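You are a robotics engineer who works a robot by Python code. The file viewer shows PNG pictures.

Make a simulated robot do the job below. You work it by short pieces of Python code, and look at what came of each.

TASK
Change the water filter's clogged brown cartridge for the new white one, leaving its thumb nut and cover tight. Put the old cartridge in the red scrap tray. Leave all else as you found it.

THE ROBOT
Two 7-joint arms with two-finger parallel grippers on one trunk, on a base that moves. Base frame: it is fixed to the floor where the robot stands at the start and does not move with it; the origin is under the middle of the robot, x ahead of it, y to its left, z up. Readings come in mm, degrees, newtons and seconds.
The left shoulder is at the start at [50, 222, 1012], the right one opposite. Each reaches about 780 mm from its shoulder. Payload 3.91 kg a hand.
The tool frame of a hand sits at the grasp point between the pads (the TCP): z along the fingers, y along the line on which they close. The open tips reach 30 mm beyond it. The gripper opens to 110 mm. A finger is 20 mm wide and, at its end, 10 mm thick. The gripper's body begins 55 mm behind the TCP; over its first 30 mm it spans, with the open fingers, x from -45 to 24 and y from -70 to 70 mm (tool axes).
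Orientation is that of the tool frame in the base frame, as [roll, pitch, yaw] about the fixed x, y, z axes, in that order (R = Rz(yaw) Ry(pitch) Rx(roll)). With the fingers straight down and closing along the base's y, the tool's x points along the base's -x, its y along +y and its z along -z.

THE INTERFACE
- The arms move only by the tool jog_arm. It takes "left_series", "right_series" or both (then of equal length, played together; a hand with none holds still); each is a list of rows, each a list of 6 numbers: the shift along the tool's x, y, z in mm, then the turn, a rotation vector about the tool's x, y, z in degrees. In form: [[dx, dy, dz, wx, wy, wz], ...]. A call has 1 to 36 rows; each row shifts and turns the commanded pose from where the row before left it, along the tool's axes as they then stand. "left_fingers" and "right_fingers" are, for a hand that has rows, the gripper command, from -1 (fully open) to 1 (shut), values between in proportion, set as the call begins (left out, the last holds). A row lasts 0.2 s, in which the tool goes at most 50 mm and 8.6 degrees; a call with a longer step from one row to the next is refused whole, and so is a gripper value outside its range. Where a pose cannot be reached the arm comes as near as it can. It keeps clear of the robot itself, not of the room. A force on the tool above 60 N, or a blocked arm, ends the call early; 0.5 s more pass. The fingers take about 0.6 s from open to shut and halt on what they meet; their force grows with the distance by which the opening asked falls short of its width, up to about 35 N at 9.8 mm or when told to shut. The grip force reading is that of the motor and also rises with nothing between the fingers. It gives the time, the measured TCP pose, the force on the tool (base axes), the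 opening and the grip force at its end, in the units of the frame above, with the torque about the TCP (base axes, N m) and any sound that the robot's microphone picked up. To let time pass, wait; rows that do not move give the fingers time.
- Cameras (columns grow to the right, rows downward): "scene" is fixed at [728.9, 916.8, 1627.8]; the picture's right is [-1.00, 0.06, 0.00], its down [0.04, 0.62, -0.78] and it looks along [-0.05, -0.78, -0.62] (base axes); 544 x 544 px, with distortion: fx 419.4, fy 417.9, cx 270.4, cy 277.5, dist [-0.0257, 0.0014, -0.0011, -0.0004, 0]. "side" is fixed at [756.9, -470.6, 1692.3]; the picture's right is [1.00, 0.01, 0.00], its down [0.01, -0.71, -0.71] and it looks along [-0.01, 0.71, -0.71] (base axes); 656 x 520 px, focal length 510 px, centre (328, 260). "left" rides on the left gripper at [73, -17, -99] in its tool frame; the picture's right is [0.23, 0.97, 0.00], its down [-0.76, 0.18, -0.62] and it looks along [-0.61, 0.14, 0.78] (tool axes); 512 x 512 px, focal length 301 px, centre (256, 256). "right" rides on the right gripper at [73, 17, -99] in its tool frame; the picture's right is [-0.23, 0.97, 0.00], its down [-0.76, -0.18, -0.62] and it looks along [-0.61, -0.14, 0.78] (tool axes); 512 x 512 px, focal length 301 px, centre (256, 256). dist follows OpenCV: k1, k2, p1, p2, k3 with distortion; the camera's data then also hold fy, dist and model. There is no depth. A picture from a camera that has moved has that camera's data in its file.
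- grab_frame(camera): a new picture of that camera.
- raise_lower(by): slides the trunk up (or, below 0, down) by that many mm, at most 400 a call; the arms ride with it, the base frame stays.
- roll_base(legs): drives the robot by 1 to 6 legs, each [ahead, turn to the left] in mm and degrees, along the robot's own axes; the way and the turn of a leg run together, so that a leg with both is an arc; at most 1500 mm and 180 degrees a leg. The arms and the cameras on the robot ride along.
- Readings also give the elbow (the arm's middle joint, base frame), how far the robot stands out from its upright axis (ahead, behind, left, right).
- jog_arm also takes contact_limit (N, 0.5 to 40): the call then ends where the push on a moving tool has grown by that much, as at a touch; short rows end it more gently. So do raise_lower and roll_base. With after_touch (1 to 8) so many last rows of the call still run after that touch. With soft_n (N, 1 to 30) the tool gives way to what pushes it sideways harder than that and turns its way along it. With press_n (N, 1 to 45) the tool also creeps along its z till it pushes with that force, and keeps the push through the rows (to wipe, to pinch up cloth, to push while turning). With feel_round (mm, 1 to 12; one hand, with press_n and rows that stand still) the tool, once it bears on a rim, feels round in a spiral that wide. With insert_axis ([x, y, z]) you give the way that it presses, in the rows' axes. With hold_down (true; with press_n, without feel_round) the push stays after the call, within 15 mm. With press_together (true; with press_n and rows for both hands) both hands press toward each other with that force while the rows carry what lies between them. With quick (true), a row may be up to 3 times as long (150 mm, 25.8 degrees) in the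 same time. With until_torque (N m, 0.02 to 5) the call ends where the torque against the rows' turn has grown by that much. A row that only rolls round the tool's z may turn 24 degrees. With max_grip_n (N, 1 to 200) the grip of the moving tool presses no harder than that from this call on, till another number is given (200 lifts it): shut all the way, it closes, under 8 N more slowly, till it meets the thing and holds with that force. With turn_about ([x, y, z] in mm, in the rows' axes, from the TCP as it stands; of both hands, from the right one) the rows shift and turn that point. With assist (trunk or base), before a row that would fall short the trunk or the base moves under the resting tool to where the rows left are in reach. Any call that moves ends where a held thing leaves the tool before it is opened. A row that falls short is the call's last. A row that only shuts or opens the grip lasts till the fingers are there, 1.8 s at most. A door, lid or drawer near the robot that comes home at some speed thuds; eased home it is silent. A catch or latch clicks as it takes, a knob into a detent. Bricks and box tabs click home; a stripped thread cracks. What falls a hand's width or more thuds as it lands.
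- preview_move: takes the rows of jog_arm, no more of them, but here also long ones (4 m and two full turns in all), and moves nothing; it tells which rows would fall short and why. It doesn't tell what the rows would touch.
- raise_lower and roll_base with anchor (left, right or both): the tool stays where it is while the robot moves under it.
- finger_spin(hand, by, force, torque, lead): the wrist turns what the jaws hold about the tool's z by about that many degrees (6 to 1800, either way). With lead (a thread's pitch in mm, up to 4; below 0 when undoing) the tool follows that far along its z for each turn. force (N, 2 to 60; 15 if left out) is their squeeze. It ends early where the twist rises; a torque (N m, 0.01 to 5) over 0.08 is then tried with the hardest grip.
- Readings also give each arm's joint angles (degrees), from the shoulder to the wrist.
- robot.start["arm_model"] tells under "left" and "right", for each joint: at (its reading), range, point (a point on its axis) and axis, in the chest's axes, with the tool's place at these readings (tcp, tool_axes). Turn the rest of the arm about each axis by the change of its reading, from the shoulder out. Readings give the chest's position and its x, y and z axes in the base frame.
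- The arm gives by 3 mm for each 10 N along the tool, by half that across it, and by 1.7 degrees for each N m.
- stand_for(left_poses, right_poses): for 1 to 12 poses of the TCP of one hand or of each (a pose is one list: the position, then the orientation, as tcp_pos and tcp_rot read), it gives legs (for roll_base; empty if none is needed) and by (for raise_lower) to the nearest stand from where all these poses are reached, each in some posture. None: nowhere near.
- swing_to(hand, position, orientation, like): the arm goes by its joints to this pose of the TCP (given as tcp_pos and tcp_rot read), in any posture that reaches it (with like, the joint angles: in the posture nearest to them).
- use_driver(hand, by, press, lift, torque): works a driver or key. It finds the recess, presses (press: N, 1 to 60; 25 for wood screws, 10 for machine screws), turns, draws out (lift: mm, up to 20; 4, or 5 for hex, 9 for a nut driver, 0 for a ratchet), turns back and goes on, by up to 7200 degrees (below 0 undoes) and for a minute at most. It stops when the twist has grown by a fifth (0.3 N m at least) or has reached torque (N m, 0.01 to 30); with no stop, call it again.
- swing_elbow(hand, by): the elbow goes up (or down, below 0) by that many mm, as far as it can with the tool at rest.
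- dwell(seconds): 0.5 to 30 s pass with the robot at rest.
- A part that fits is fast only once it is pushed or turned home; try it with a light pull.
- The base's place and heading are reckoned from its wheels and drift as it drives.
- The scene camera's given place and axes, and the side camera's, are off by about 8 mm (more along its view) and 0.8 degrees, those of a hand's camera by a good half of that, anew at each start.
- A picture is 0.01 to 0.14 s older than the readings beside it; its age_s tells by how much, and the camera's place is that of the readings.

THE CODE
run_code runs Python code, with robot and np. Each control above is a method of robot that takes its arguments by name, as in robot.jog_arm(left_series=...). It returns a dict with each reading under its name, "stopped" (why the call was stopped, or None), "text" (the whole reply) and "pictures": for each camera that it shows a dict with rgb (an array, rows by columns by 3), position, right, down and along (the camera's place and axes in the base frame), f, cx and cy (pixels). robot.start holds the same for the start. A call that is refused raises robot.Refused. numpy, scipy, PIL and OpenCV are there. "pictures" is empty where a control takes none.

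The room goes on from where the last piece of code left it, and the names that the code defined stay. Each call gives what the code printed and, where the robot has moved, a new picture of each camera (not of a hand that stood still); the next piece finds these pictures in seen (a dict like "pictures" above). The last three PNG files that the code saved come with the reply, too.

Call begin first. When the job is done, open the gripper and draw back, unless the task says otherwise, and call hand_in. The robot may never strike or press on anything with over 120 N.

Request:
begin()

```text
The code runs in /workdir/runs/start0.
time_s: 0.0
left_tcp_pos: [295.3, 274.6, 1216.7]
left_tcp_rot: [-180.0, 0.0, 179.9]
left_wrist_force: [0.1, 0.2, 0.2]
left_ft_torque: [-0.01, -0.02, 0.02]
left_finger_gap: 110.0
left_finger_force: 0.1
left_joint angles: [0.8, 146.7, 34.1, 82.5, -29.5, 115.2, -154.3]
left_elbow: [62.5, 374.6, 1266.0]
right_tcp_pos: [461.3, -54.0, 1144.6]
right_tcp_rot: [-179.9, 0.1, -179.9]
right_wrist_force: [0.1, -0.8, 0.1]
right_ft_torque: [-0.03, 0.04, 0.0]
right_finger_gap: 109.8
right_finger_force: 0.1
right_joint angles: [129.7, 6.4, -94.1, 49.3, -58.6, 115.2, -131.3]
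right_elbow: [277.2, -236.0, 1199.7]
trunk travel left (down, up): [-254.0, 229.0]
robot x, y, heading: [1.7, -1.1, 0.1]
stands out: [510.0, 293.0, 449.0, 301.0]
chest position: [0.0, -0.6, 1012.1]
chest axes: [[1.0, 0.0, 0.0], [0.0, 1.0, 0.0], [0.0, 0.0, 1.0]]
at 0 s; pictures: scene, right, left, side
```

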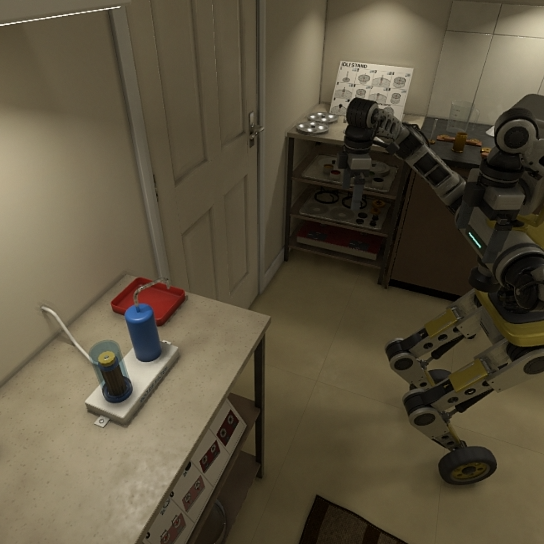

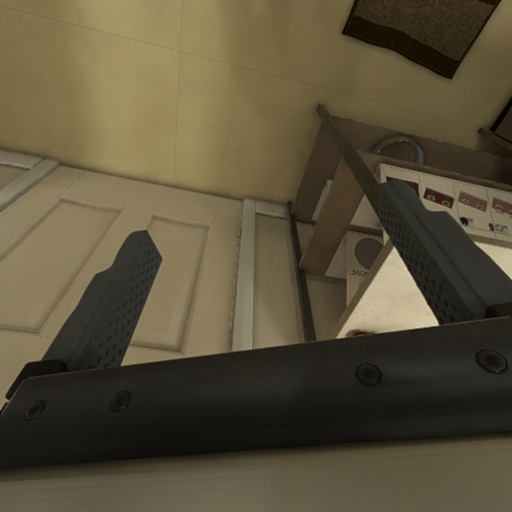

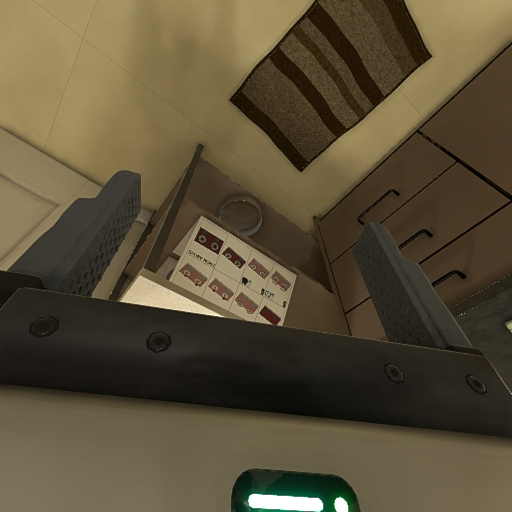

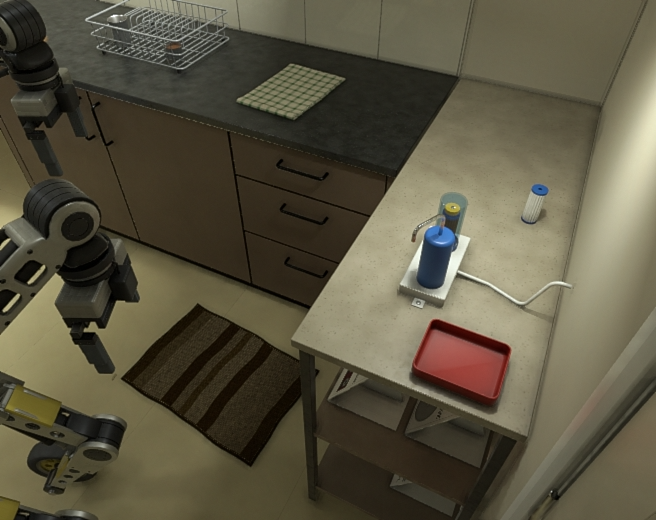

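```python
from PIL import Image
import cv2, json
print(robot.start.keys())
P=robot.start['pictures']
for k,v in P.items():
    print(k,{a:(b if a!='rgb' else b.shape) for a,b in v.items()})
print(robot.start['arm_model'])
def crop(p,x0,y0,x1,y1,s,name):
    im=Image.fromarray(p['rgb']).crop((x0,y0,x1,y1)).resize((int((x1-x0)*s),int((y1-y0)*s)),Image.BICUBIC); im.save(name)
crop(P['scene'],60,260,220,440,6,'a.png')
crop(P['side'],380,170,580,330,5,'b.png')
```

```text
dict_keys(['stopped', 'text', 'time_s', 'left_tcp_pos', 'left_tcp_rot', 'left_wrist_force', 'left_ft_torque', 'left_finger_gap', 'left_finger_force', 'left_joint angles', 'left_elbow', 'right_tcp_pos', 'right_tcp_rot', 'right_wrist_force', 'right_ft_torque', 'right_finger_gap', 'right_finger_force', 'right_joint angles', 'right_elbow', 'trunk travel left (down, up)', 'robot x, y, heading', 'stands out', 'chest position', 'chest axes', 'pictures', 'arm_model'])
scene {'position': array([ 728.9,  916.8, 1627.8]), 'right': array([-0.9982,  0.0598,  0.    ]), 'down': array([ 0.0373,  0.6225, -0.7818]), 'along': array([-0.0468, -0.7804, -0.6236]), 'f': 419.4, 'cx': 270.4, 'cy': 277.5, 'fy': 417.9, 'dist': array([-0.0257,  0.0014, -0.0011, -0.0004,  0.    ]), 'model': 'radial', 'age_s': 0.131, 'rgb': (544, 544, 3)}
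right {'position': array([ 388. ,  -36.1, 1243.2]), 'right': array([0.228 , 0.9737, 0.0013]), 'down': array([ 0.761 , -0.1791,  0.6235]), 'along': array([ 0.6073, -0.1412, -0.7819]), 'f': 301.3, 'cx': 256.0, 'cy': 256.0, 'age_s': 0.115, 'rgb': (512, 512, 3)}
left {'position': array([ 221.5,  258.7, 1315.5]), 'right': array([-2.279e-01,  9.737e-01, -5.000e-04]), 'down': array([0.7617, 0.1785, 0.6229]), 'along': array([ 0.6066,  0.1416, -0.7823]), 'f': 301.3, 'cx': 256.0, 'cy': 256.0, 'age_s': 0.112, 'rgb': (512, 512, 3)}
side {'position': array([ 756.9, -470.6, 1692.3]), 'right': array([0.9999, 0.0122, 0.    ]), 'down': array([ 0.0087, -0.7082, -0.706 ]), 'along': array([-0.0086,  0.7059, -0.7082]), 'f': 509.7, 'cx': 328.0, 'cy': 260.0, 'age_s': 0.118, 'rgb': (520, 656, 3)}
{'left': {'at': [0.8, 146.67, 34.08, 82.47, -29.5, 115.16, -154.26], 'range': [[-66.0, 170.0], [-23.0, 147.0], [-147.0, 147.0], [2.0, 144.0], [-164.0, 164.0], [-115.0, 115.0], [-172.0, 172.0]], 'point': [[50.0, 157.8, 0.0], [50.0, 222.2, 0.0], [49.0, 271.3, 74.6], [63.0, 376.4, 255.0], [135.8, 352.4, 310.0], [295.4, 275.6, 393.4], [295.4, 275.5, 338.4]], 'axis': [[0.0, -1.0, 0.0], [0.9999, 0.0, 0.0139], [0.0116, -0.5494, -0.8355], [0.5666, 0.6921, -0.4472], [-0.8153, 0.3921, -0.426], [0.4343, 0.9008, -0.002], [0.0, 0.0022, 1.0]], 'slides': [False, False, False, False, False, False, False], 'tcp': [295.4, 275.2, 203.4], 'tool_axes': [[-1.0, -0.0001, 0.0], [-0.0001, 1.0, -0.0022], [0.0, -0.0022, -1.0]]}, 'right': {'at': [129.72, 6.36, -94.13, 49.32, -58.58, 115.16, -131.34], 'range': [[-66.0, 170.0], [-23.0, 147.0], [-147.0, 147.0], [2.0, 144.0], [-164.0, 164.0], [-115.0, 115.0], [-172.0, 172.0]], 'point': [[50.0, -157.8, 0.0], [50.0, -222.2, 0.0], [118.2, -232.1, 56.7], [280.1, -235.4, 189.3], [345.1, -187.3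, 238.0], [462.1, -54.2, 321.3], [462.1, -54.2, 266.3]], 'axis': [[0.0, -1.0, 0.0], [0.639, 0.0, -0.7692], [0.7644, -0.1107, 0.6351], [-0.6313, 0.0715, 0.7723], [0.5976, 0.6796, 0.4255], [-0.751, 0.6603, 0.0001], [0.0002, 0.0003, -1.0]], 'slides': [False, False, False, False, False, False, False], 'tcp': [462.1, -54.2, 131.3], 'tool_axes': [[-1.0, -0.0003, -0.0002], [-0.0003, 1.0, 0.0003], [0.0002, 0.0003, -1.0]]}}
at 0 s; pictures: a.png, b.png
```

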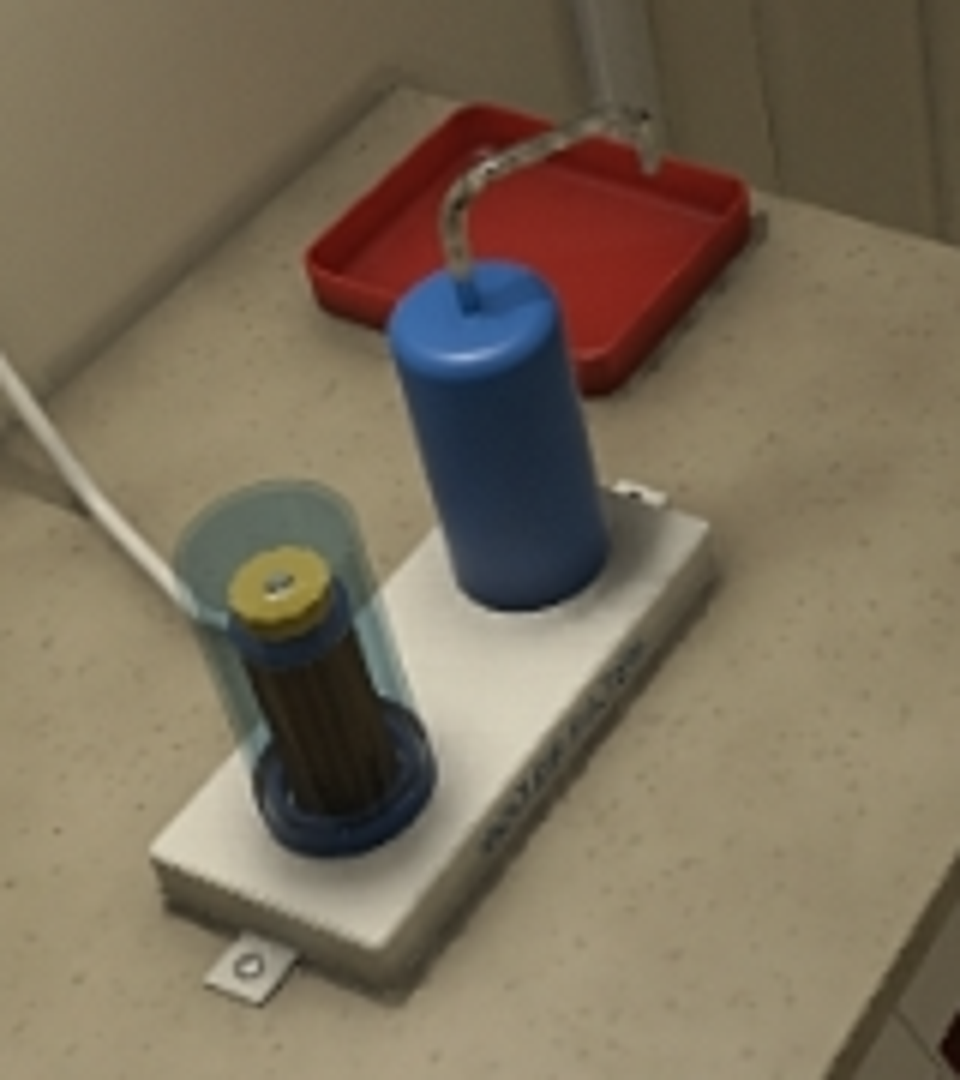

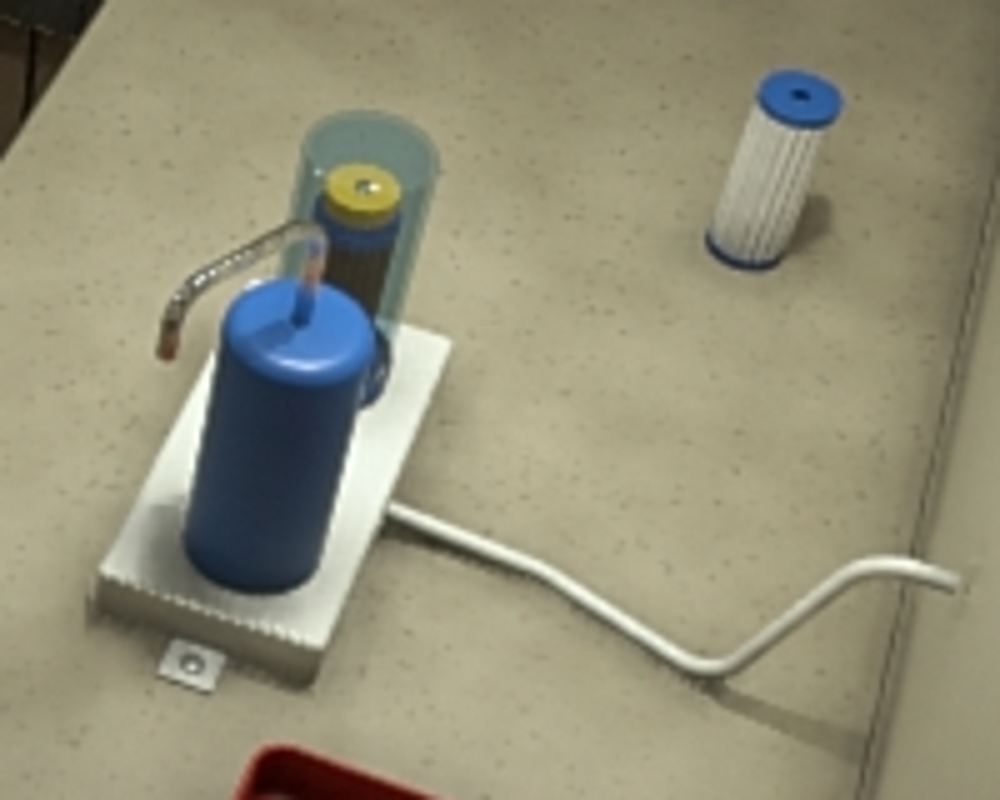

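```python
from scipy.spatial.transform import Rotation as Rot
np.set_printoptions(precision=2,suppress=True)
def ray(p,u,v):
    x=(u-p['cx'])/p['f']; y=(v-p['cy'])/p.get('fy',p['f'])
    if 'dist' in p:
        K=np.array([[p['f'],0,p['cx']],[0,p.get('fy',p['f']),p['cy']],[0,0,1]])
        x,y=cv2.undistortPoints(np.array([[[u,v]]],float),K,np.array(p['dist']))[0,0]
    d=np.array(p['along'])+x*np.array(p['right'])+y*np.array(p['down'])
    return np.array(p['position'],float),d/np.linalg.norm(d)
def proj(p,X):
    d=np.array(X,float)-p['position']
    z=d@p['along']; x=d@p['right']/z; y=d@p['down']/z
    if 'dist' in p:
        k1,k2,p1,p2,k3=p['dist']; r2=x*x+y*y; k=1+k1*r2+k2*r2*r2+k3*r2**3
        x,y=x*k+2*p1*x*y+p2*(r2+2*x*x), y*k+p1*(r2+2*y*y)+2*p2*x*y
    return np.array([p['cx']+p['f']*x,p['cy']+p.get('fy',p['f'])*y]).T
def tri(*obs):
    A=np.zeros((3,3));b=np.zeros(3);R=[ray(*o) for o in obs]
    for o,d in R:
        M=np.eye(3)-np.outer(d,d);A+=M;b+=M@o
    X=np.linalg.solve(A,b)
    return X,[round(float(np.linalg.norm(np.cross(X-o,d))),1) for o,d in R]
def onz(p,u,v,z):
    o,d=ray(p,u,v); return o+d*(z-o[2])/d[2]
S=P['scene'];D=P['side']
a=lambda u,v:(S,60+u/6,260+v/6)
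b=lambda u,v:(D,380+u/5,170+v/5)
print('nut',tri(a(280,583),b(366,187)))
print('blue top',tri(a(470,310),b(300,322)))
print('spout',tri(a(652,170),b(166,358)))
print('tab',tri(a(637,497),b(192,663)))
print('corner',tri(a(710,523),b(100,572)))
print('corner2',tri(a(150,855),b(452,338)))
print('table corner',tri((S,270,318),(D,292,340)))
print('cover top',tri(a(268,545),b(370,155)))
```

```text
nut (array([1010.41,  369.66, 1009.52]), [0.2, 0.2])
blue top (array([ 965.26,  264.38, 1027.96]), [0.3, 0.3])
spout (array([ 905.38,  218.75, 1050.62]), [0.2, 0.2])
tab (array([936.84, 217.06, 879.34]), [0.4, 0.4])
corner (array([900.59, 250.39, 898.56]), [1.3, 1.3])
corner2 (array([1073.39,  394.05,  901.89]), [0.8, 0.8])
table corner (array([680.46, 130.03, 863.86]), [2.3, 2.3])
cover top (array([1009.45,  369.33, 1027.1 ]), [0.3, 0.3])
at 0 s; pictures: none, as the robot has not moved
```

```python
zt=870
for n,(u,v) in dict(c0=(292,340),c1=(527,434),c2=(604,106),c3=(460,78),c4=(396,176),t1=(412,368),t2=(432,322),t3=(512,348),t4=(497,402),new=(529,218),blk1=(200,128),blk2=(396,176)).items():
    print(n,onz(D,u,v,zt))
for n,(u,v) in dict(c0=(270,318),e=(140,540),c1=(126,275),w=(0,385)).items():
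    print(n,onz(S,u,v,zt))
for z in (960,970,980,990,1000):print(onz(D,540,189.5,z))
for n,(u,v) in dict(leg=(314,497),dr1=(250,280),dr2=(311,305),dr3=(140,241),m1=(122,378),m2=(198,305),m3=(251,465)).items():
    print(n,onz(D,u,v,0))
print(robot.start['text'])
```

```text
c0 [678.73 125.67 870.  ]
c1 [1090.21  -64.39  870.  ]
c2 [1637.89 1068.82  870.  ]
c3 [1202.65 1263.65  870.  ]
c4 [928.3  674.58 870.  ]
t1 [908.39  64.17 870.  ]
t2 [960.36 173.76 870.  ]
t3 [1107.44  111.91  870.  ]
t4 [1052.56   -4.74  870.  ]
new [1243.93  502.29  870.  ]
blk1 [346.89 916.55 870.  ]
blk2 [928.3  674.58 870.  ]
c0 [683.14 136.59 870.  ]
e [925.76 645.01 870.  ]
c1 [1093.18  -68.31  870.  ]
w [1291.43  315.31  870.  ]
[1243.96  499.64  960.  ]
[1237.31  486.39  970.  ]
[1230.66  473.14  980.  ]
[1224.01  459.89  990.  ]
[1217.36  446.64 1000.  ]
leg [704.62 143.75   0.  ]
dr1 [ 386.03 1084.51    0.  ]
dr2 [666.45 941.54   0.  ]
dr3 [-180.56 1335.66    0.  ]
m1 [-40.48 572.01   0.  ]
m2 [179.59 935.6    0.  ]
m3 [490.55 244.46   0.  ]
time_s: 0.0
left_tcp_pos: [295.3, 274.6, 1216.7]
left_tcp_rot: [-180.0, 0.0, 179.9]
left_wrist_force: [0.1, 0.2, 0.2]
left_ft_torque: [-0.01, -0.02, 0.02]
left_finger_gap: 110.0
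left_finger_force: 0.1
left_joint angles: [0.8, 146.7, 34.1, 82.5, -29.5, 115.2, -154.3]
left_elbow: [62.5, 374.6, 1266.0]
right_tcp_pos: [461.3, -54.0, 1144.6]
right_tcp_rot: [-179.9, 0.1, -179.9]
right_wrist_force: [0.1, -0.8, 0.1]
right_ft_torque: [-0.03, 0.04, 0.0]
right_finger_gap: 109.8
right_finger_force: 0.1
right_joint angles: [129.7, 6.4, -94.1, 49.3, -58.6, 115.2, -131.3]
right_elbow: [277.2, -236.0, 1199.7]
trunk travel left (down, up): [-254.0, 229.0]
robot x, y, heading: [1.7, -1.1, 0.1]
stands out: [510.0, 293.0, 449.0, 301.0]
chest position: [0.0, -0.6, 1012.1]
chest axes: [[1.0, 0.0, 0.0], [0.0, 1.0, 0.0], [0.0, 0.0, 1.0]]
at 0 s; pictures: none, as the robot has not moved
```

```python
r=robot.raise_lower(by=200); print(r['text'])
E0=np.array([681,131]); th=np.radians(-25); N=np.array([np.cos(th),np.sin(th)]); A=np.array([-np.sin(th),np.cos(th)])
def T(n,a,z): return np.r_[E0+n*N+a*A,z]
def toT(X): d=np.array(X[:2])-E0; return np.array([d@N,d@A,X[2]])
for n,X in dict(f=[1010,370,1010],new=[1244,501,960],tray=[1007,86,880],blue=[965,264,1028],sp=[905,219,1050]).items(): print(n,toT(X))
print(robot.stand_for(left_poses=[[1010,370,1010,180,0,155],[1010,370,1180,180,0,155],[1244,501,960,180,0,155]]))
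```

```text
time_s: 3.0
left_tcp_pos: [294.8, 275.9, 1415.2]
left_tcp_rot: [-180.0, 0.0, 179.9]
left_wrist_force: [-0.1, -0.5, -0.1]
left_ft_torque: [0.02, -0.02, 0.01]
left_finger_gap: 110.0
left_finger_force: 0.0
left_joint angles: [0.8, 146.8, 34.1, 82.3, -29.4, 115.2, -154.3]
left_elbow: [62.8, 376.9, 1466.7]
right_tcp_pos: [462.4, -54.3, 1341.7]
right_tcp_rot: [-179.9, 0.1, -179.9]
right_wrist_force: [-0.1, -0.3, 0.5]
right_ft_torque: [0.02, -0.03, -0.01]
right_finger_gap: 109.8
right_finger_force: 0.1
right_joint angles: [129.8, 6.3, -94.1, 49.2, -58.5, 115.3, -131.4]
right_elbow: [282.1, -236.1, 1397.9]
trunk travel left (down, up): [-454.0, 29.0]
robot x, y, heading: [1.7, -1.1, 0.1]
stands out: [510.0, 293.0, 449.0, 300.0]
chest position: [-0.5, 0.8, 1210.7]
chest axes: [[1.0, 0.0, -0.0001], [0.0, 1.0, 0.0], [0.0001, 0.0, 1.0]]
f [ 197.17  355.65 1010.  ]
new [353.88 573.27 960.  ]
tray [314.47  96.99 880.  ]
blue [ 201.18  240.56 1028.  ]
sp [ 165.82  174.42 1050.  ]
{'stopped': None, 'text': 'legs: None\nby: None', 'legs': None, 'by': None, 'pictures': {}}
at 3 s; pictures: scene, right, left, side
```

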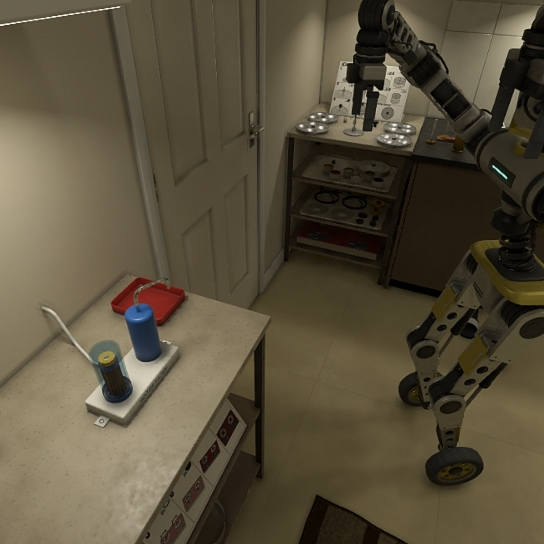

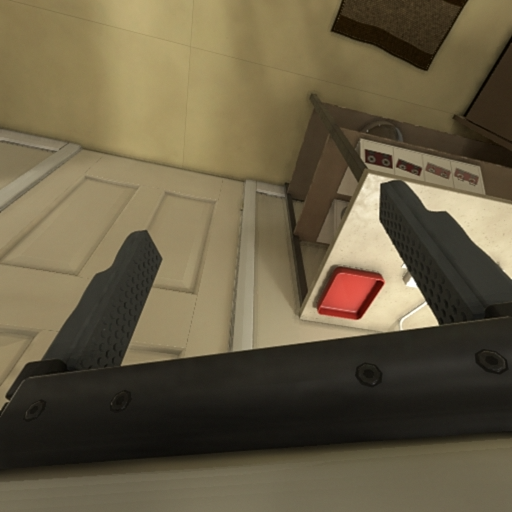

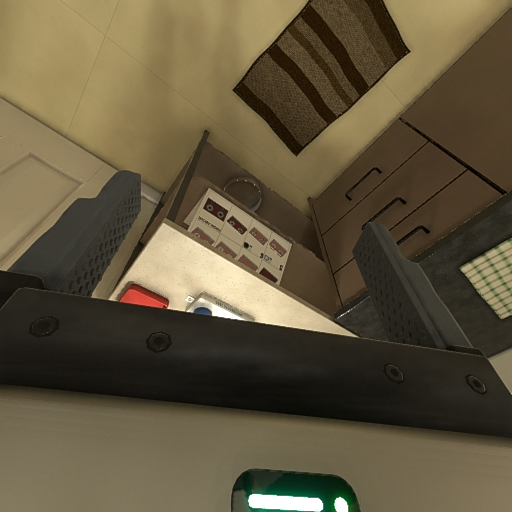

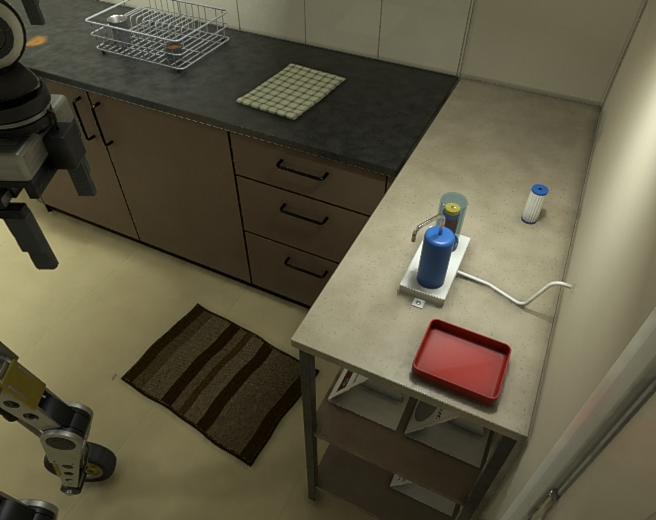

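```python
print(tri((seen['scene'],445,412),(seen['side'],70,422)), tri((seen['scene'],452,467),(seen['side'],95,465)))
r=robot.roll_base(legs=[[0,59],[590,0],[0,-62]]); print(r['text'])
```

```text
(array([ 92.54, 162.13, 440.63]), [20.0, 20.0]) (array([ 12.91, 193.7 , 108.52]), [5.6, 5.6])
time_s: 11.8
left_tcp_pos: [608.7, 761.6, 1415.9]
left_tcp_rot: [-179.8, 0.0, 177.1]
left_wrist_force: [0.1, -0.4, 0.5]
left_ft_torque: [-0.01, -0.01, 0.05]
left_finger_gap: 110.0
left_finger_force: 0.1
left_joint angles: [0.6, 146.9, 34.2, 82.0, -29.5, 115.4, -154.4]
left_elbow: [383.6, 870.8, 1465.3]
right_tcp_pos: [758.8, 424.6, 1342.6]
right_tcp_rot: [180.0, 0.0, 177.2]
right_wrist_force: [0.4, -1.2, 0.0]
right_ft_torque: [-0.04, 0.0, -0.02]
right_finger_gap: 109.8
right_finger_force: 0.0
right_joint angles: [129.8, 6.2, -94.1, 48.8, -58.6, 115.4, -131.6]
right_elbow: [567.4, 252.3, 1402.2]
trunk travel left (down, up): [-453.0, 30.0]
robot x, y, heading: [299.3, 500.5, -2.6]
stands out: [510.0, 293.0, 448.0, 299.0]
chest position: [300.0, 500.9, 1210.5]
chest axes: [[0.9988, -0.0487, 0.0], [0.0487, 0.9988, -0.0002], [0.0, 0.0002, 1.0]]
at 12 s; pictures: scene, right, left, side
```

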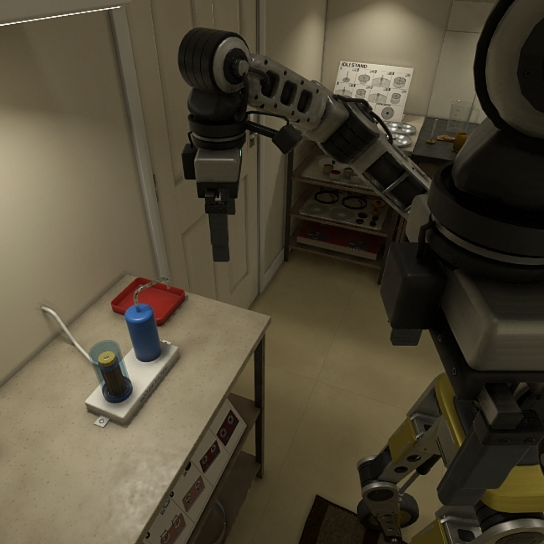

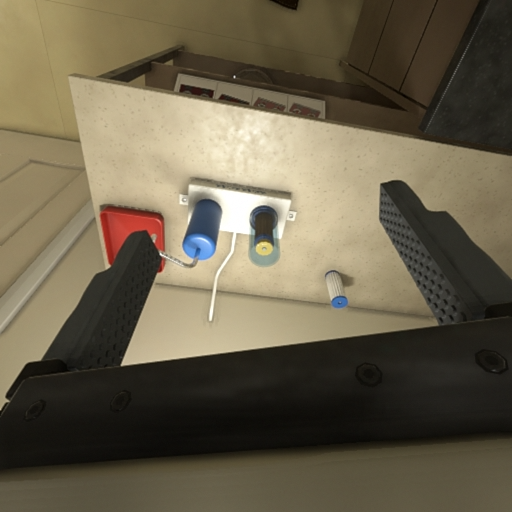

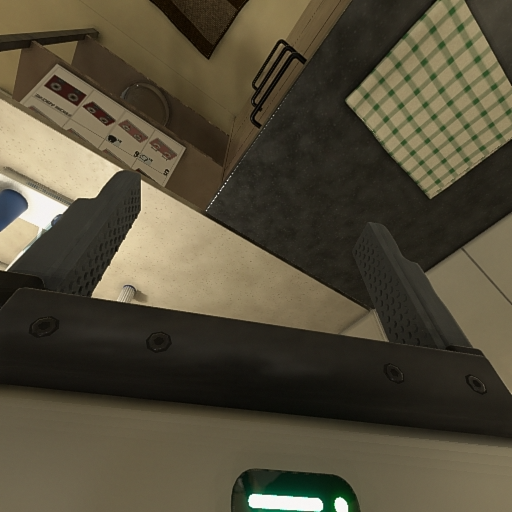

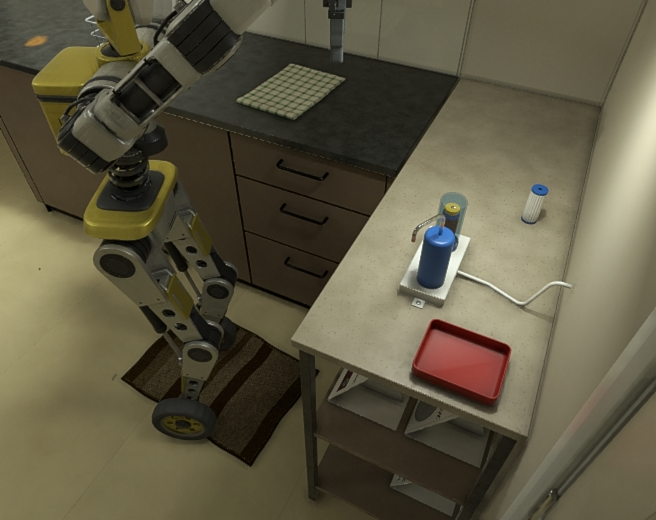

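```python
print(toT([299.3,500.5,0]))
X,e=tri((seen['scene'],366,470),(seen['side'],200,355)); print(X,e,X[:2]-[299,500])
X,e=tri((seen['right'],337,303),(seen['side'],540,189.5)); print('new top',X,e,toT(X))
X,e=tri((seen['right'],264,248),(S,60+280/6,260+583/6),(D,380+366/5,170+187/5)); print('nut',X,e,toT(X))
r=robot.roll_base(legs=[[210,0],[0,-22.4]]); print(r['text'])
```

```text
[-502.1   173.57    0.  ]
[404.29 354.83 473.43] [21.0, 21.0] [ 105.29 -145.17]
new top [1235.32  484.48  969.53] [2.1, 2.1] [353.   554.63 969.53]
nut [1009.29  369.75 1008.21] [3.2, 1.5, 1.8] [ 196.63  355.12 1008.21]
time_s: 14.9
left_tcp_pos: [891.1, 615.4, 1415.5]
left_tcp_rot: [-179.9, 0.0, 155.2]
left_wrist_force: [0.2, 0.1, 0.1]
left_ft_torque: [-0.02, -0.04, 0.0]
left_finger_gap: 110.0
left_finger_force: 0.1
left_joint angles: [0.6, 146.8, 34.2, 82.1, -29.5, 115.4, -154.3]
left_elbow: [727.6, 804.9, 1464.8]
right_tcp_pos: [904.7, 246.8, 1343.7]
right_tcp_rot: [180.0, 0.0, 155.2]
right_wrist_force: [-0.4, 0.2, -0.1]
right_ft_torque: [-0.02, 0.01, 0.01]
right_finger_gap: 109.8
right_finger_force: 0.1
right_joint angles: [129.7, 6.1, -94.1, 48.6, -58.7, 115.5, -131.7]
right_elbow: [666.3, 160.9, 1401.0]
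trunk travel left (down, up): [-453.0, 30.0]
robot x, y, heading: [509.7, 491.7, -24.7]
stands out: [511.0, 293.0, 448.0, 299.0]
chest position: [508.3, 491.9, 1210.9]
chest axes: [[0.9078, -0.4195, 0.0], [0.4195, 0.9078, 0.0002], [-0.0001, -0.0002, 1.0]]
at 15 s; pictures: scene, right, left, side
```

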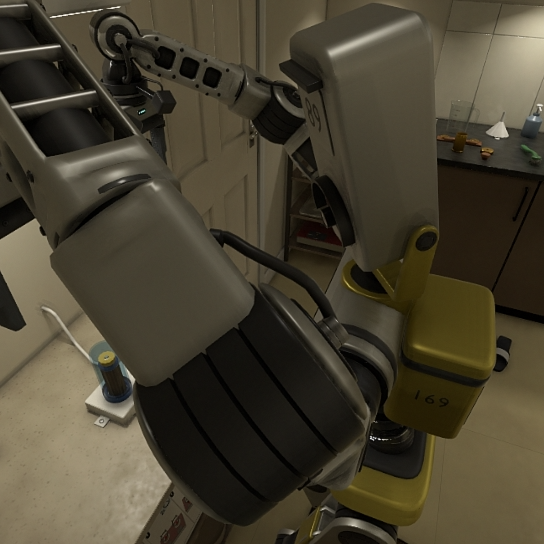

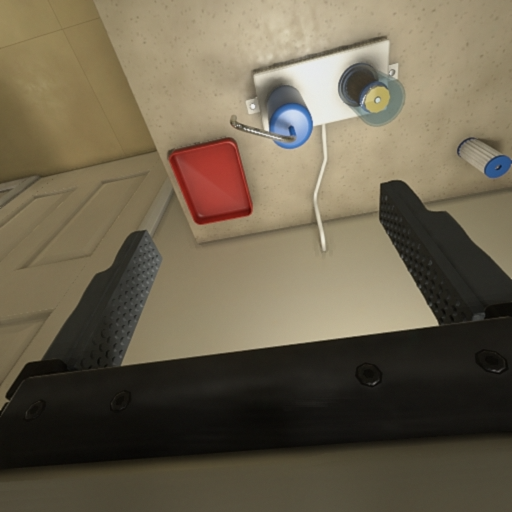

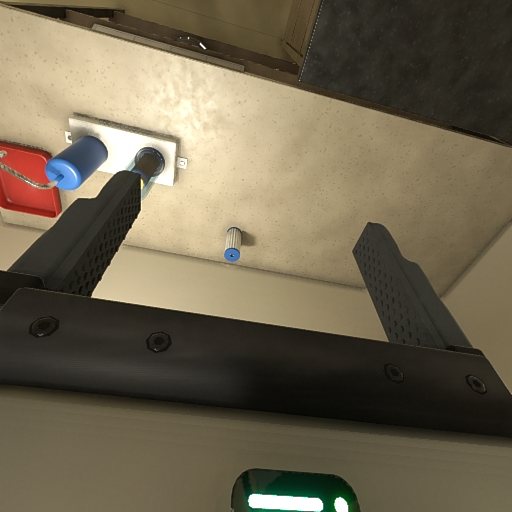

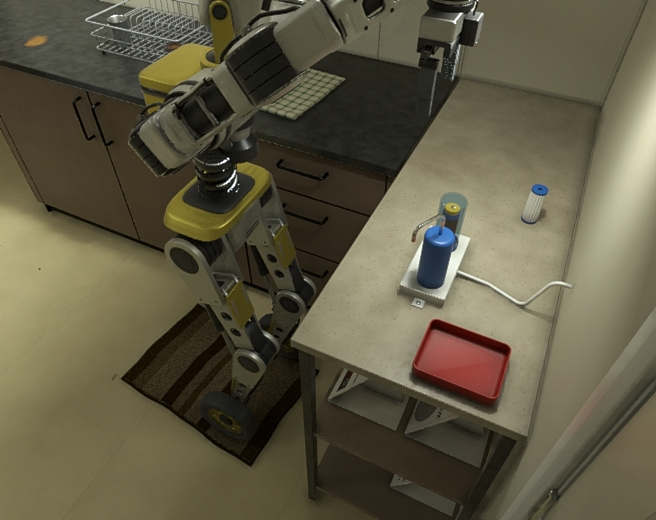

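```python
for z in (400,450,500,550): print(z,toT(onz(seen['side'],279,345,z)),toT(onz(seen['side'],316,287,z)),toT(onz(seen['side'],247,365,z)))
last=r
def Rm(rpy): return Rot.from_euler('xyz',rpy,degrees=True).as_matrix()
def pose(h): return np.array(last[h+'_tcp_pos'],float),Rm(last[h+'_tcp_rot'])
def rows_to(p0,R0,p1,R1,step=40,astep=8,nmin=1):
    rv=Rot.from_matrix(R0.T@R1).as_rotvec()
    n=max(nmin,int(np.ceil(np.linalg.norm(p1-p0)/step)),int(np.ceil(np.degrees(np.linalg.norm(rv))/astep)))
    rows=[];R=R0.copy();dR=Rot.from_rotvec(rv/n).as_matrix()
    for i in range(n):
        rows.append([float(x) for x in np.r_[R.T@((p1-p0)/n),np.degrees(rv/n)]]);R=R@dR
    return rows
def Rdown(yaw,tilt=0):
    # yaw: heading (world) of the tool's -x; tilt>0: fingers point forward
    return Rot.from_euler('z',yaw,degrees=True).as_matrix()@Rot.from_euler('y',-tilt,degrees=True).as_matrix()@np.diag([-1.,1,-1])
def prev(h,*targets):
    p,R=pose(h);rows=[]
    for p1,R1 in targets:
        rows+=rows_to(p,R,np.array(p1,float),R1,step=100,astep=20);p,R=np.array(p1,float),R1
    return robot.preview_move(**{h+'_series':rows})['text']
print(Rdown(-25,30))
print(prev('left',([1010,370,1200],Rdown(-25)),([1010,370,1000],Rdown(-25))))
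print(prev('left',([1235,485,1100],Rdown(-25)),([1235,485,950],Rdown(-25))))
print(prev('right',([1010,370,1200],Rdown(-25)),([1010,370,1000],Rdown(-25))))
print(prev('right',([1007,86,1100],Rdown(-25)),([1007,86,950],Rdown(-25))))
```

```text
400 [-211.32  250.42  400.  ] [-216.11  513.12  400.  ] [-261.37  146.51  400.  ]
450 [-190.64  220.87  450.  ] [-195.25  473.41  450.  ] [-238.76  120.99  450.  ]
500 [-169.97  191.33  500.  ] [-174.39  433.7   500.  ] [-216.15   95.47  500.  ]
550 [-149.29  161.79  550.  ] [-153.53  393.99  550.  ] [-193.54   69.94  550.  ]
[[-0.78  0.42  0.45]
 [ 0.37  0.91 -0.21]
 [-0.5   0.   -0.87]]
left hand would fall short: row 3, 4, 5, 6 (row 3: joint 2 at its end (1 is at the shoulder); short by 32.0 mm and 0.0 degrees; another posture of the arm reaches the last pose; with assist the robot looks for a place from which the rows are in reach)
left hand would fall short: row 4, 5, 6, 7 (row 4: joint 1, 2 at its end (1 is at the shoulder); short by 37.0 mm and 0.0 degrees; no clear posture reaches the last pose from here; it does with the base 100.0 mm ahead and 0.0 to the left; it does with the tool turned by [-13.0, -27.0, 0.0] degrees about the base axes; with assist the robot looks for a place from which the rows are in reach)
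right hand would fall short: row 3 (row 3: joint 2 at its end (1 is at the shoulder); short by 5.0 mm and 0.0 degrees; another posture of the arm reaches the last pose; with assist the robot looks for a place from which the rows are in reach)
every row is in reach
at 15 s; pictures: scene, side
```

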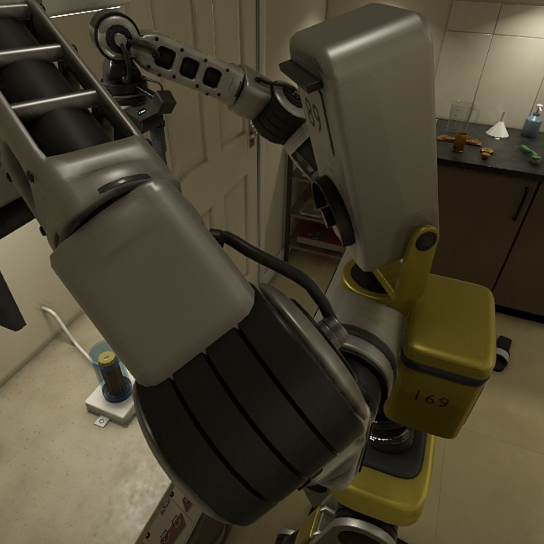

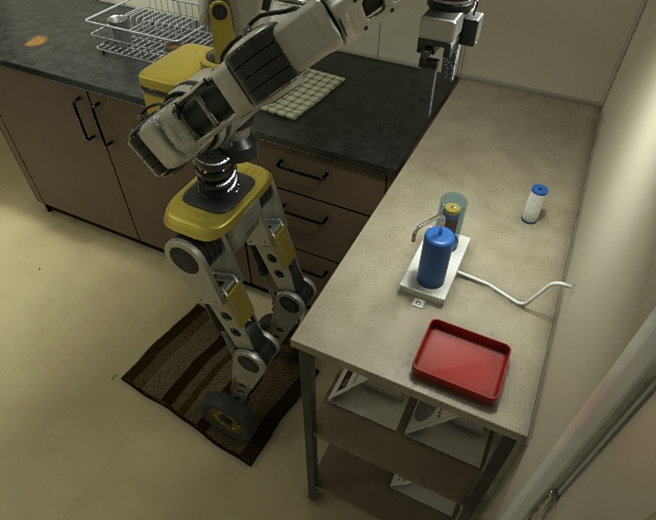

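```python
last=robot.roll_base(legs=[[85,0]]); print(last['text'])
from scipy.optimize import least_squares
AM=robot.start['arm_model']
def fk(h,q):
    m=AM[h];R=np.eye(3);t=np.zeros(3);pts=[]
    for i in range(7):
        ax=np.array(m['axis'][i]);ax=ax/np.linalg.norm(ax);pt=np.array(m['point'][i])
        pts.append(R@pt+t)
        Ri=Rot.from_rotvec(ax*np.radians(q[i]-m['at'][i])).as_matrix()
        t=t+R@(pt-Ri@pt);R=R@Ri
    C=np.array(last['chest axes']);c=np.array(last['chest position'])
    if C[0,1]>0 and False: pass
    Cm=C if abs(np.degrees(np.arctan2(C[1,0],C[0,0]))-last['robot x, y, heading'][2])<3 else C.T
    return Cm@(R@np.array(m['tcp'])+t)+c, Cm@R@np.array(m['tool_axes']).T, [Cm@p+c for p in pts]
for h in('left','right'):
    p,R,_=fk(h,last[h+'_joint angles']);print(p,last[h+'_tcp_pos'],np.abs(R-pose(h)[1]).max())
```

```text
time_s: 18.4
left_tcp_pos: [910.5, 608.0, 1414.9]
left_tcp_rot: [-179.9, 0.0, 155.2]
left_wrist_force: [0.9, -0.3, -0.8]
left_ft_torque: [-0.01, 0.0, -0.02]
left_finger_gap: 110.0
left_finger_force: 0.0
left_joint angles: [0.6, 146.8, 34.2, 82.1, -29.5, 115.3, -154.3]
left_elbow: [744.6, 796.2, 1465.9]
right_tcp_pos: [923.8, 238.4, 1343.8]
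right_tcp_rot: [180.0, 0.0, 155.2]
right_wrist_force: [-0.5, 0.6, 0.3]
right_ft_torque: [0.0, -0.01, 0.01]
right_finger_gap: 109.8
right_finger_force: 0.2
right_joint angles: [129.7, 6.1, -94.1, 48.6, -58.7, 115.4, -131.7]
right_elbow: [683.9, 152.6, 1399.4]
trunk travel left (down, up): [-453.0, 30.0]
robot x, y, heading: [525.8, 482.0, -24.5]
stands out: [511.0, 293.0, 448.0, 299.0]
chest position: [527.5, 482.6, 1211.0]
chest axes: [[0.9076, -0.4199, 0.0], [0.4199, 0.9076, 0.0], [0.0, 0.0, 1.0]]
stops so far: 1
stopped in leg 1: the robot was blocked (the scanner: something stands in an arm's way); the commanded pose is now the measured one
[ 911.68  607.86 1415.35] [910.5, 608.0, 1414.9] 0.000764135534839359
[ 924.9   238.76 1343.35] [923.8, 238.4, 1343.8] 0.0014506930175898708
at 18 s; pictures: scene, right, left, side
```

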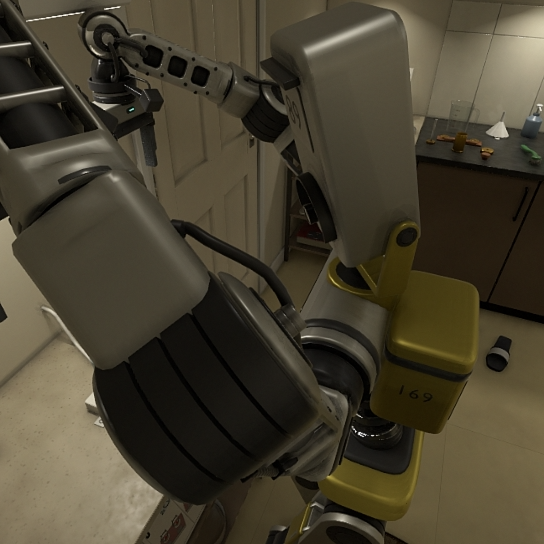

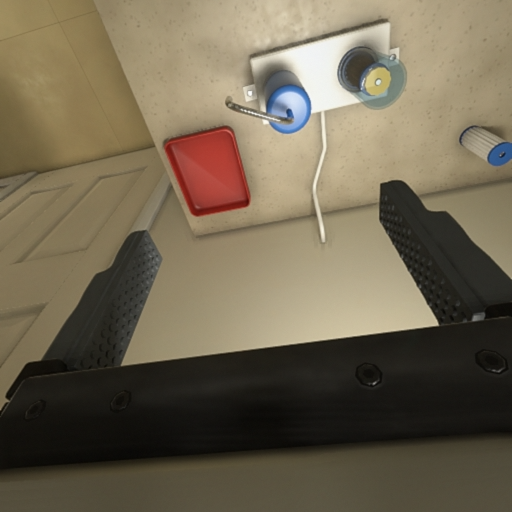

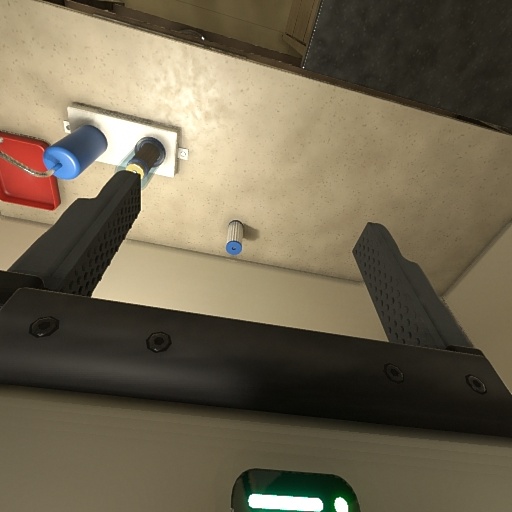

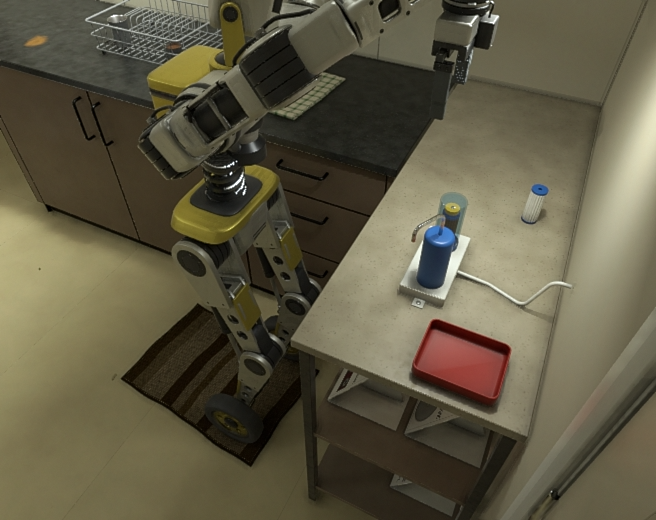

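```python
def iks(h,p,R,n=40,seed=0,q0=None):
    rg=np.array(AM[h]['range']);rng=np.random.default_rng(seed);out=[]
    mid=rg.mean(1);half=(rg[:,1]-rg[:,0])/2
    def f(q):
        pp,RR,_=fk(h,q);return np.r_[pp-p,300*Rot.from_matrix(R.T@RR).as_rotvec(),1.0*((q-mid)/half)**3]
    for i in range(n):
        s=least_squares(f,q0 if (q0 is not None and i==0) else rng.uniform(rg[:,0],rg[:,1]),bounds=(rg[:,0]-1e-6,rg[:,1]+1e-6),max_nfev=80)
        if np.linalg.norm(s.fun[:6])<1 and all(np.abs(s.x-o).max()>15 for o in out): out.append(s.x)
    return out
for q in iks('left',T(100,450,1180),Rdown(-25),n=14):
    print(q,toT(fk('left',q)[2][3]))
print()
for q in iks('right',T(60,60,1180),Rdown(-25),n=14):
    print(q,toT(fk('right',q)[2][3]))
```

```text
[ -38.29  136.85   56.12  108.46  -54.76   85.05 -127.62] [ -88.66  668.08 1383.38]
[ 124.08   48.3  -101.14  108.46  -64.15   96.86 -120.67] [ -60.77  685.86 1326.98]
[ 123.2    48.41 -100.03  108.47  115.46  -97.41   59.6 ] [ -59.53  686.23 1324.36]
[-39.04 136.48  57.14 108.47 124.74 -85.61  52.78] [ -87.32  669.4  1380.72]

[ -32.7   133.41   54.8   117.48  -52.92   84.26 -122.93] [-109.81 -172.87 1386.81]
[ 125.62   52.35  -98.86  117.47  -61.83   97.41 -114.55] [ -74.14 -191.37 1323.46]
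[124.78  52.44 -97.86 117.49 117.89 -97.88  65.71] [ -72.94 -191.63 1321.18]
[-33.62 132.97  55.97 117.5  126.56 -84.9   57.55] [-108.06 -174.4  1383.72]
at 18 s; pictures: none, as the robot has not moved
```

```python
def show(r,hs=('left','right')):
    s='t=%.1f stopped=%s'%(r['time_s'],r['stopped'])
    for h in hs:
        s+='\n %s pos %s T%s rot %s F %s tq %s gap %s gf %s q %s'%(h,r[h+'_tcp_pos'],toT(r[h+'_tcp_pos']),r[h+'_tcp_rot'],r[h+'_wrist_force'],r[h+'_ft_torque'],r[h+'_finger_gap'],r[h+'_finger_force'],r[h+'_joint angles'])
    std=('time_s','left_','right_','trunk travel','robot x','stands out','chest ')
    ex=[l for l in r['text'].split('\n') if not l.startswith(std) or 'mean' in l]
    print(s+('\n '+' | '.join(ex) if ex else ''))
def jog(h,rows,fingers=None,quiet=False,**kw):
    global last
    a={h+'_series':rows}
    if fingers is not None:a[h+'_fingers']=fingers
    last=robot.jog_arm(**a,**kw)
    if not quiet or last['stopped']: show(last,(h,))
    return last
def go(h,p,R=None,step=35,astep=7,fingers=None,quiet=False,**kw):
    p0,R0=pose(h)
    rows=rows_to(p0,R0,np.array(p,float),R0 if R is None else R,step,astep)
    for i in range(0,len(rows),36):
        r=jog(h,rows[i:i+36],fingers,quiet,**kw)
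        if r['stopped']:break
    return r
print(prev('left',(T(20,500,1220),Rdown(-25))))
print(prev('right',(T(60,60,1200),Rdown(-25))))
go('left',T(20,500,1220),Rdown(-25),step=25,contact_limit=10)
go('right',T(60,60,1200),Rdown(-25),step=25,contact_limit=10)
```

```text
every row is in reach
every row is in reach
t=26.8 stopped=None
 left pos [910.9, 574.2, 1219.4] T[  21.06  498.84 1219.4 ] rot [-179.9, 0.0, 155.2] F [-0.4, -0.7, 0.5] tq [0.02, -0.02, -0.01] gap 110.0 gf 0.1 q [-7.0, 132.2, 33.6, 120.1, -42.9, 86.0, -136.0]
 left joints allow a turn about the tool's z of: [40.0, -320.0] | stops so far: 1
t=36.5 stopped=None
 right pos [762.0, 159.4, 1199.5] T[  61.41   59.97 1199.5 ] rot [180.0, 0.0, 155.2] F [-0.5, 0.8, -1.0] tq [0.0, 0.03, 0.03] gap 109.8 gf 0.0 q [133.8, 50.4, -105.5, 115.0, -57.4, 96.0, -117.5]
 right joints allow a turn about the tool's z of: [310.0, -60.0] | stops so far: 1
at 37 s; pictures: scene, right, left, side
```

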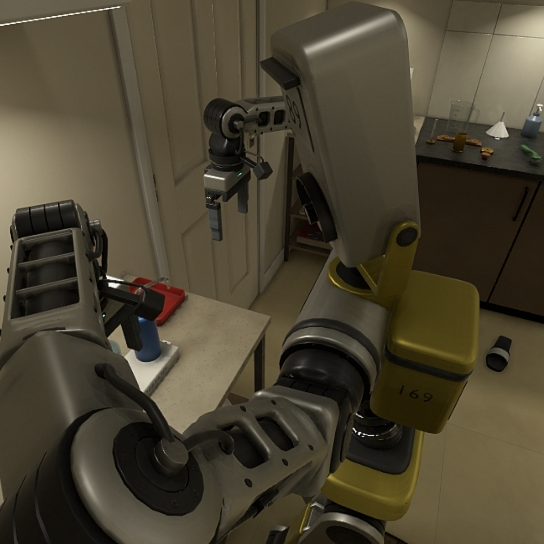

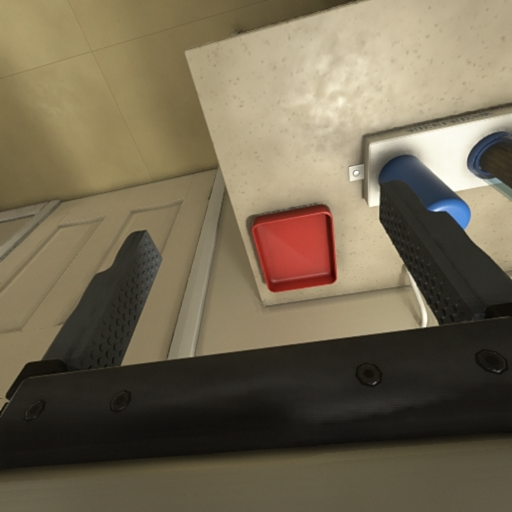

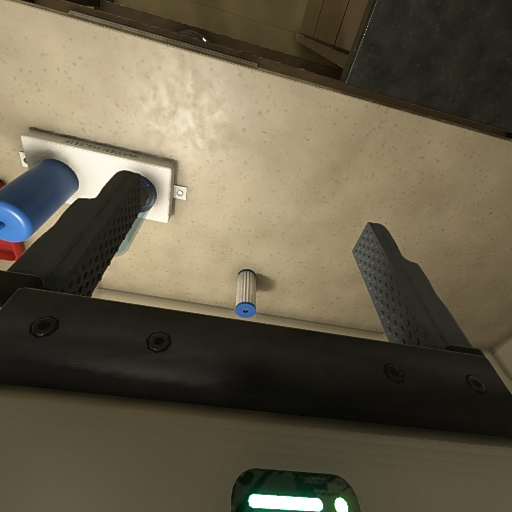

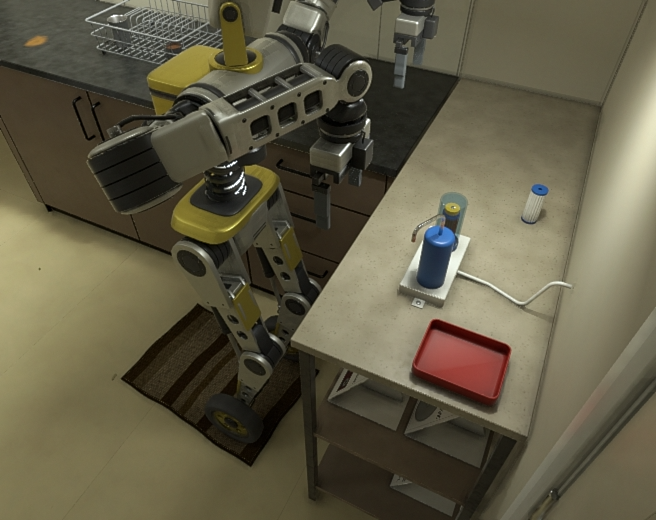

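```python
print(prev('right',(T(130,60,1280),Rdown(10,100))))
go('right',T(130,60,1280),Rdown(10,100),step=25)
```

```text
right hand would fall short: row 6 (row 6: joint 4, 5 at its end (1 is at the shoulder); short by 5.0 mm and 5.0 degrees; another posture of the arm reaches the last pose; with assist the robot looks for a place from which the rows are in reach)
t=39.3 stopped=None
 right pos [812.5, 134.1, 1265.2] T[ 117.87   58.38 1265.2 ] rot [151.2, 79.0, 155.8] F [-0.2, -0.5, 0.3] tq [-0.03, 0.01, -0.02] gap 109.8 gf 0.1 q [124.8, 86.7, -100.7, 143.7, -123.2, 36.6, -121.3]
 right hand out of reach, approached as far as the arm can: row 13 (row 13: joint 4 at its end (1 is at the shoulder); short by 5.0 mm and 7.0 degrees) | right joints allow a turn about the tool's z of: [290.0, -50.0] | stops so far: 1
at 39 s; pictures: scene, right, side
```

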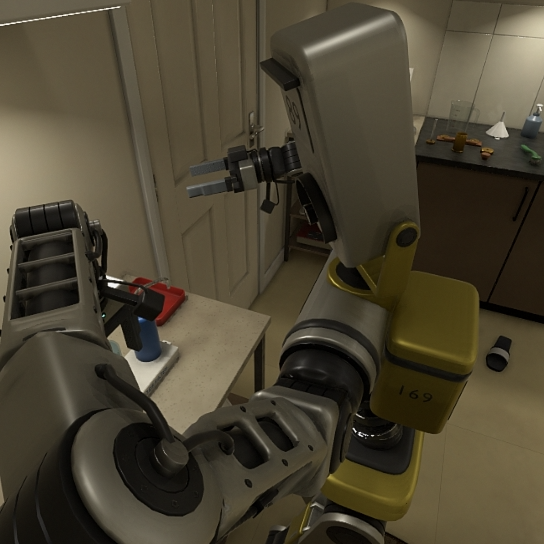

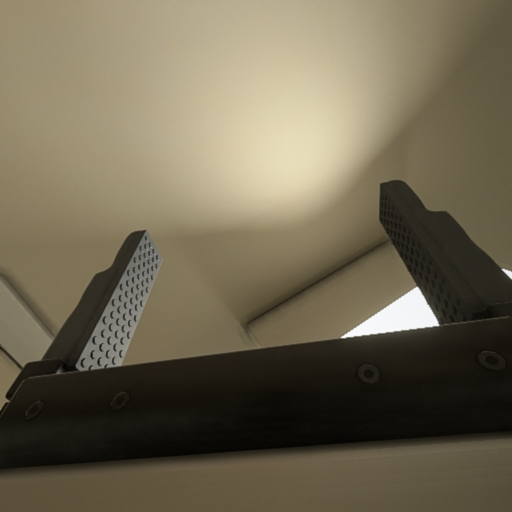

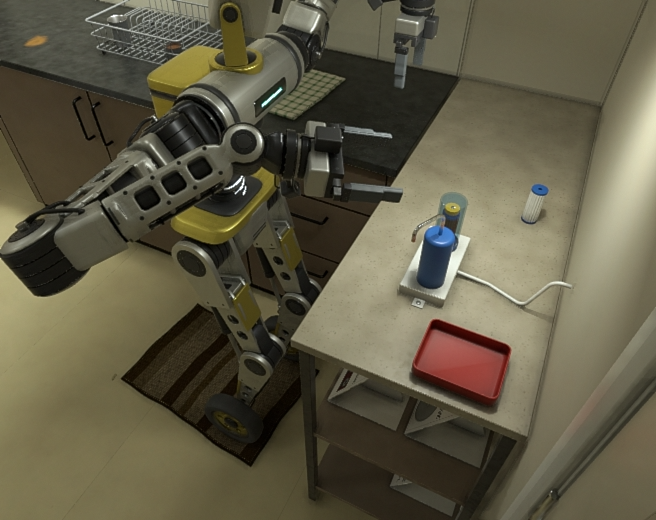

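```python
go('right',T(60,60,1200),Rdown(-25),step=25,quiet=True)
print(prev('right',(T(0,150,1180),Rdown(-25,-25))))
go('right',T(0,150,1180),Rdown(-25,-25),step=25)
print(last['left_elbow'],last['stands out'])
```

```text
every row is in reach
t=43.6 stopped=None
 right pos [744.1, 267.3, 1178.7] T[  -0.41  150.2  1178.7 ] rot [180.0, -24.8, 155.2] F [-0.6, 0.4, -0.5] tq [-0.01, 0.02, -0.03] gap 109.8 gf 0.1 q [126.9, 33.9, -104.9, 110.8, -35.8, 93.9, -108.2]
 right joints allow a turn about the tool's z of: [310.0, -80.0] | stops so far: 1
[794.4, 838.5, 1415.3] [419.0, 293.0, 509.0, 436.0]
at 44 s; pictures: scene, right, side
```

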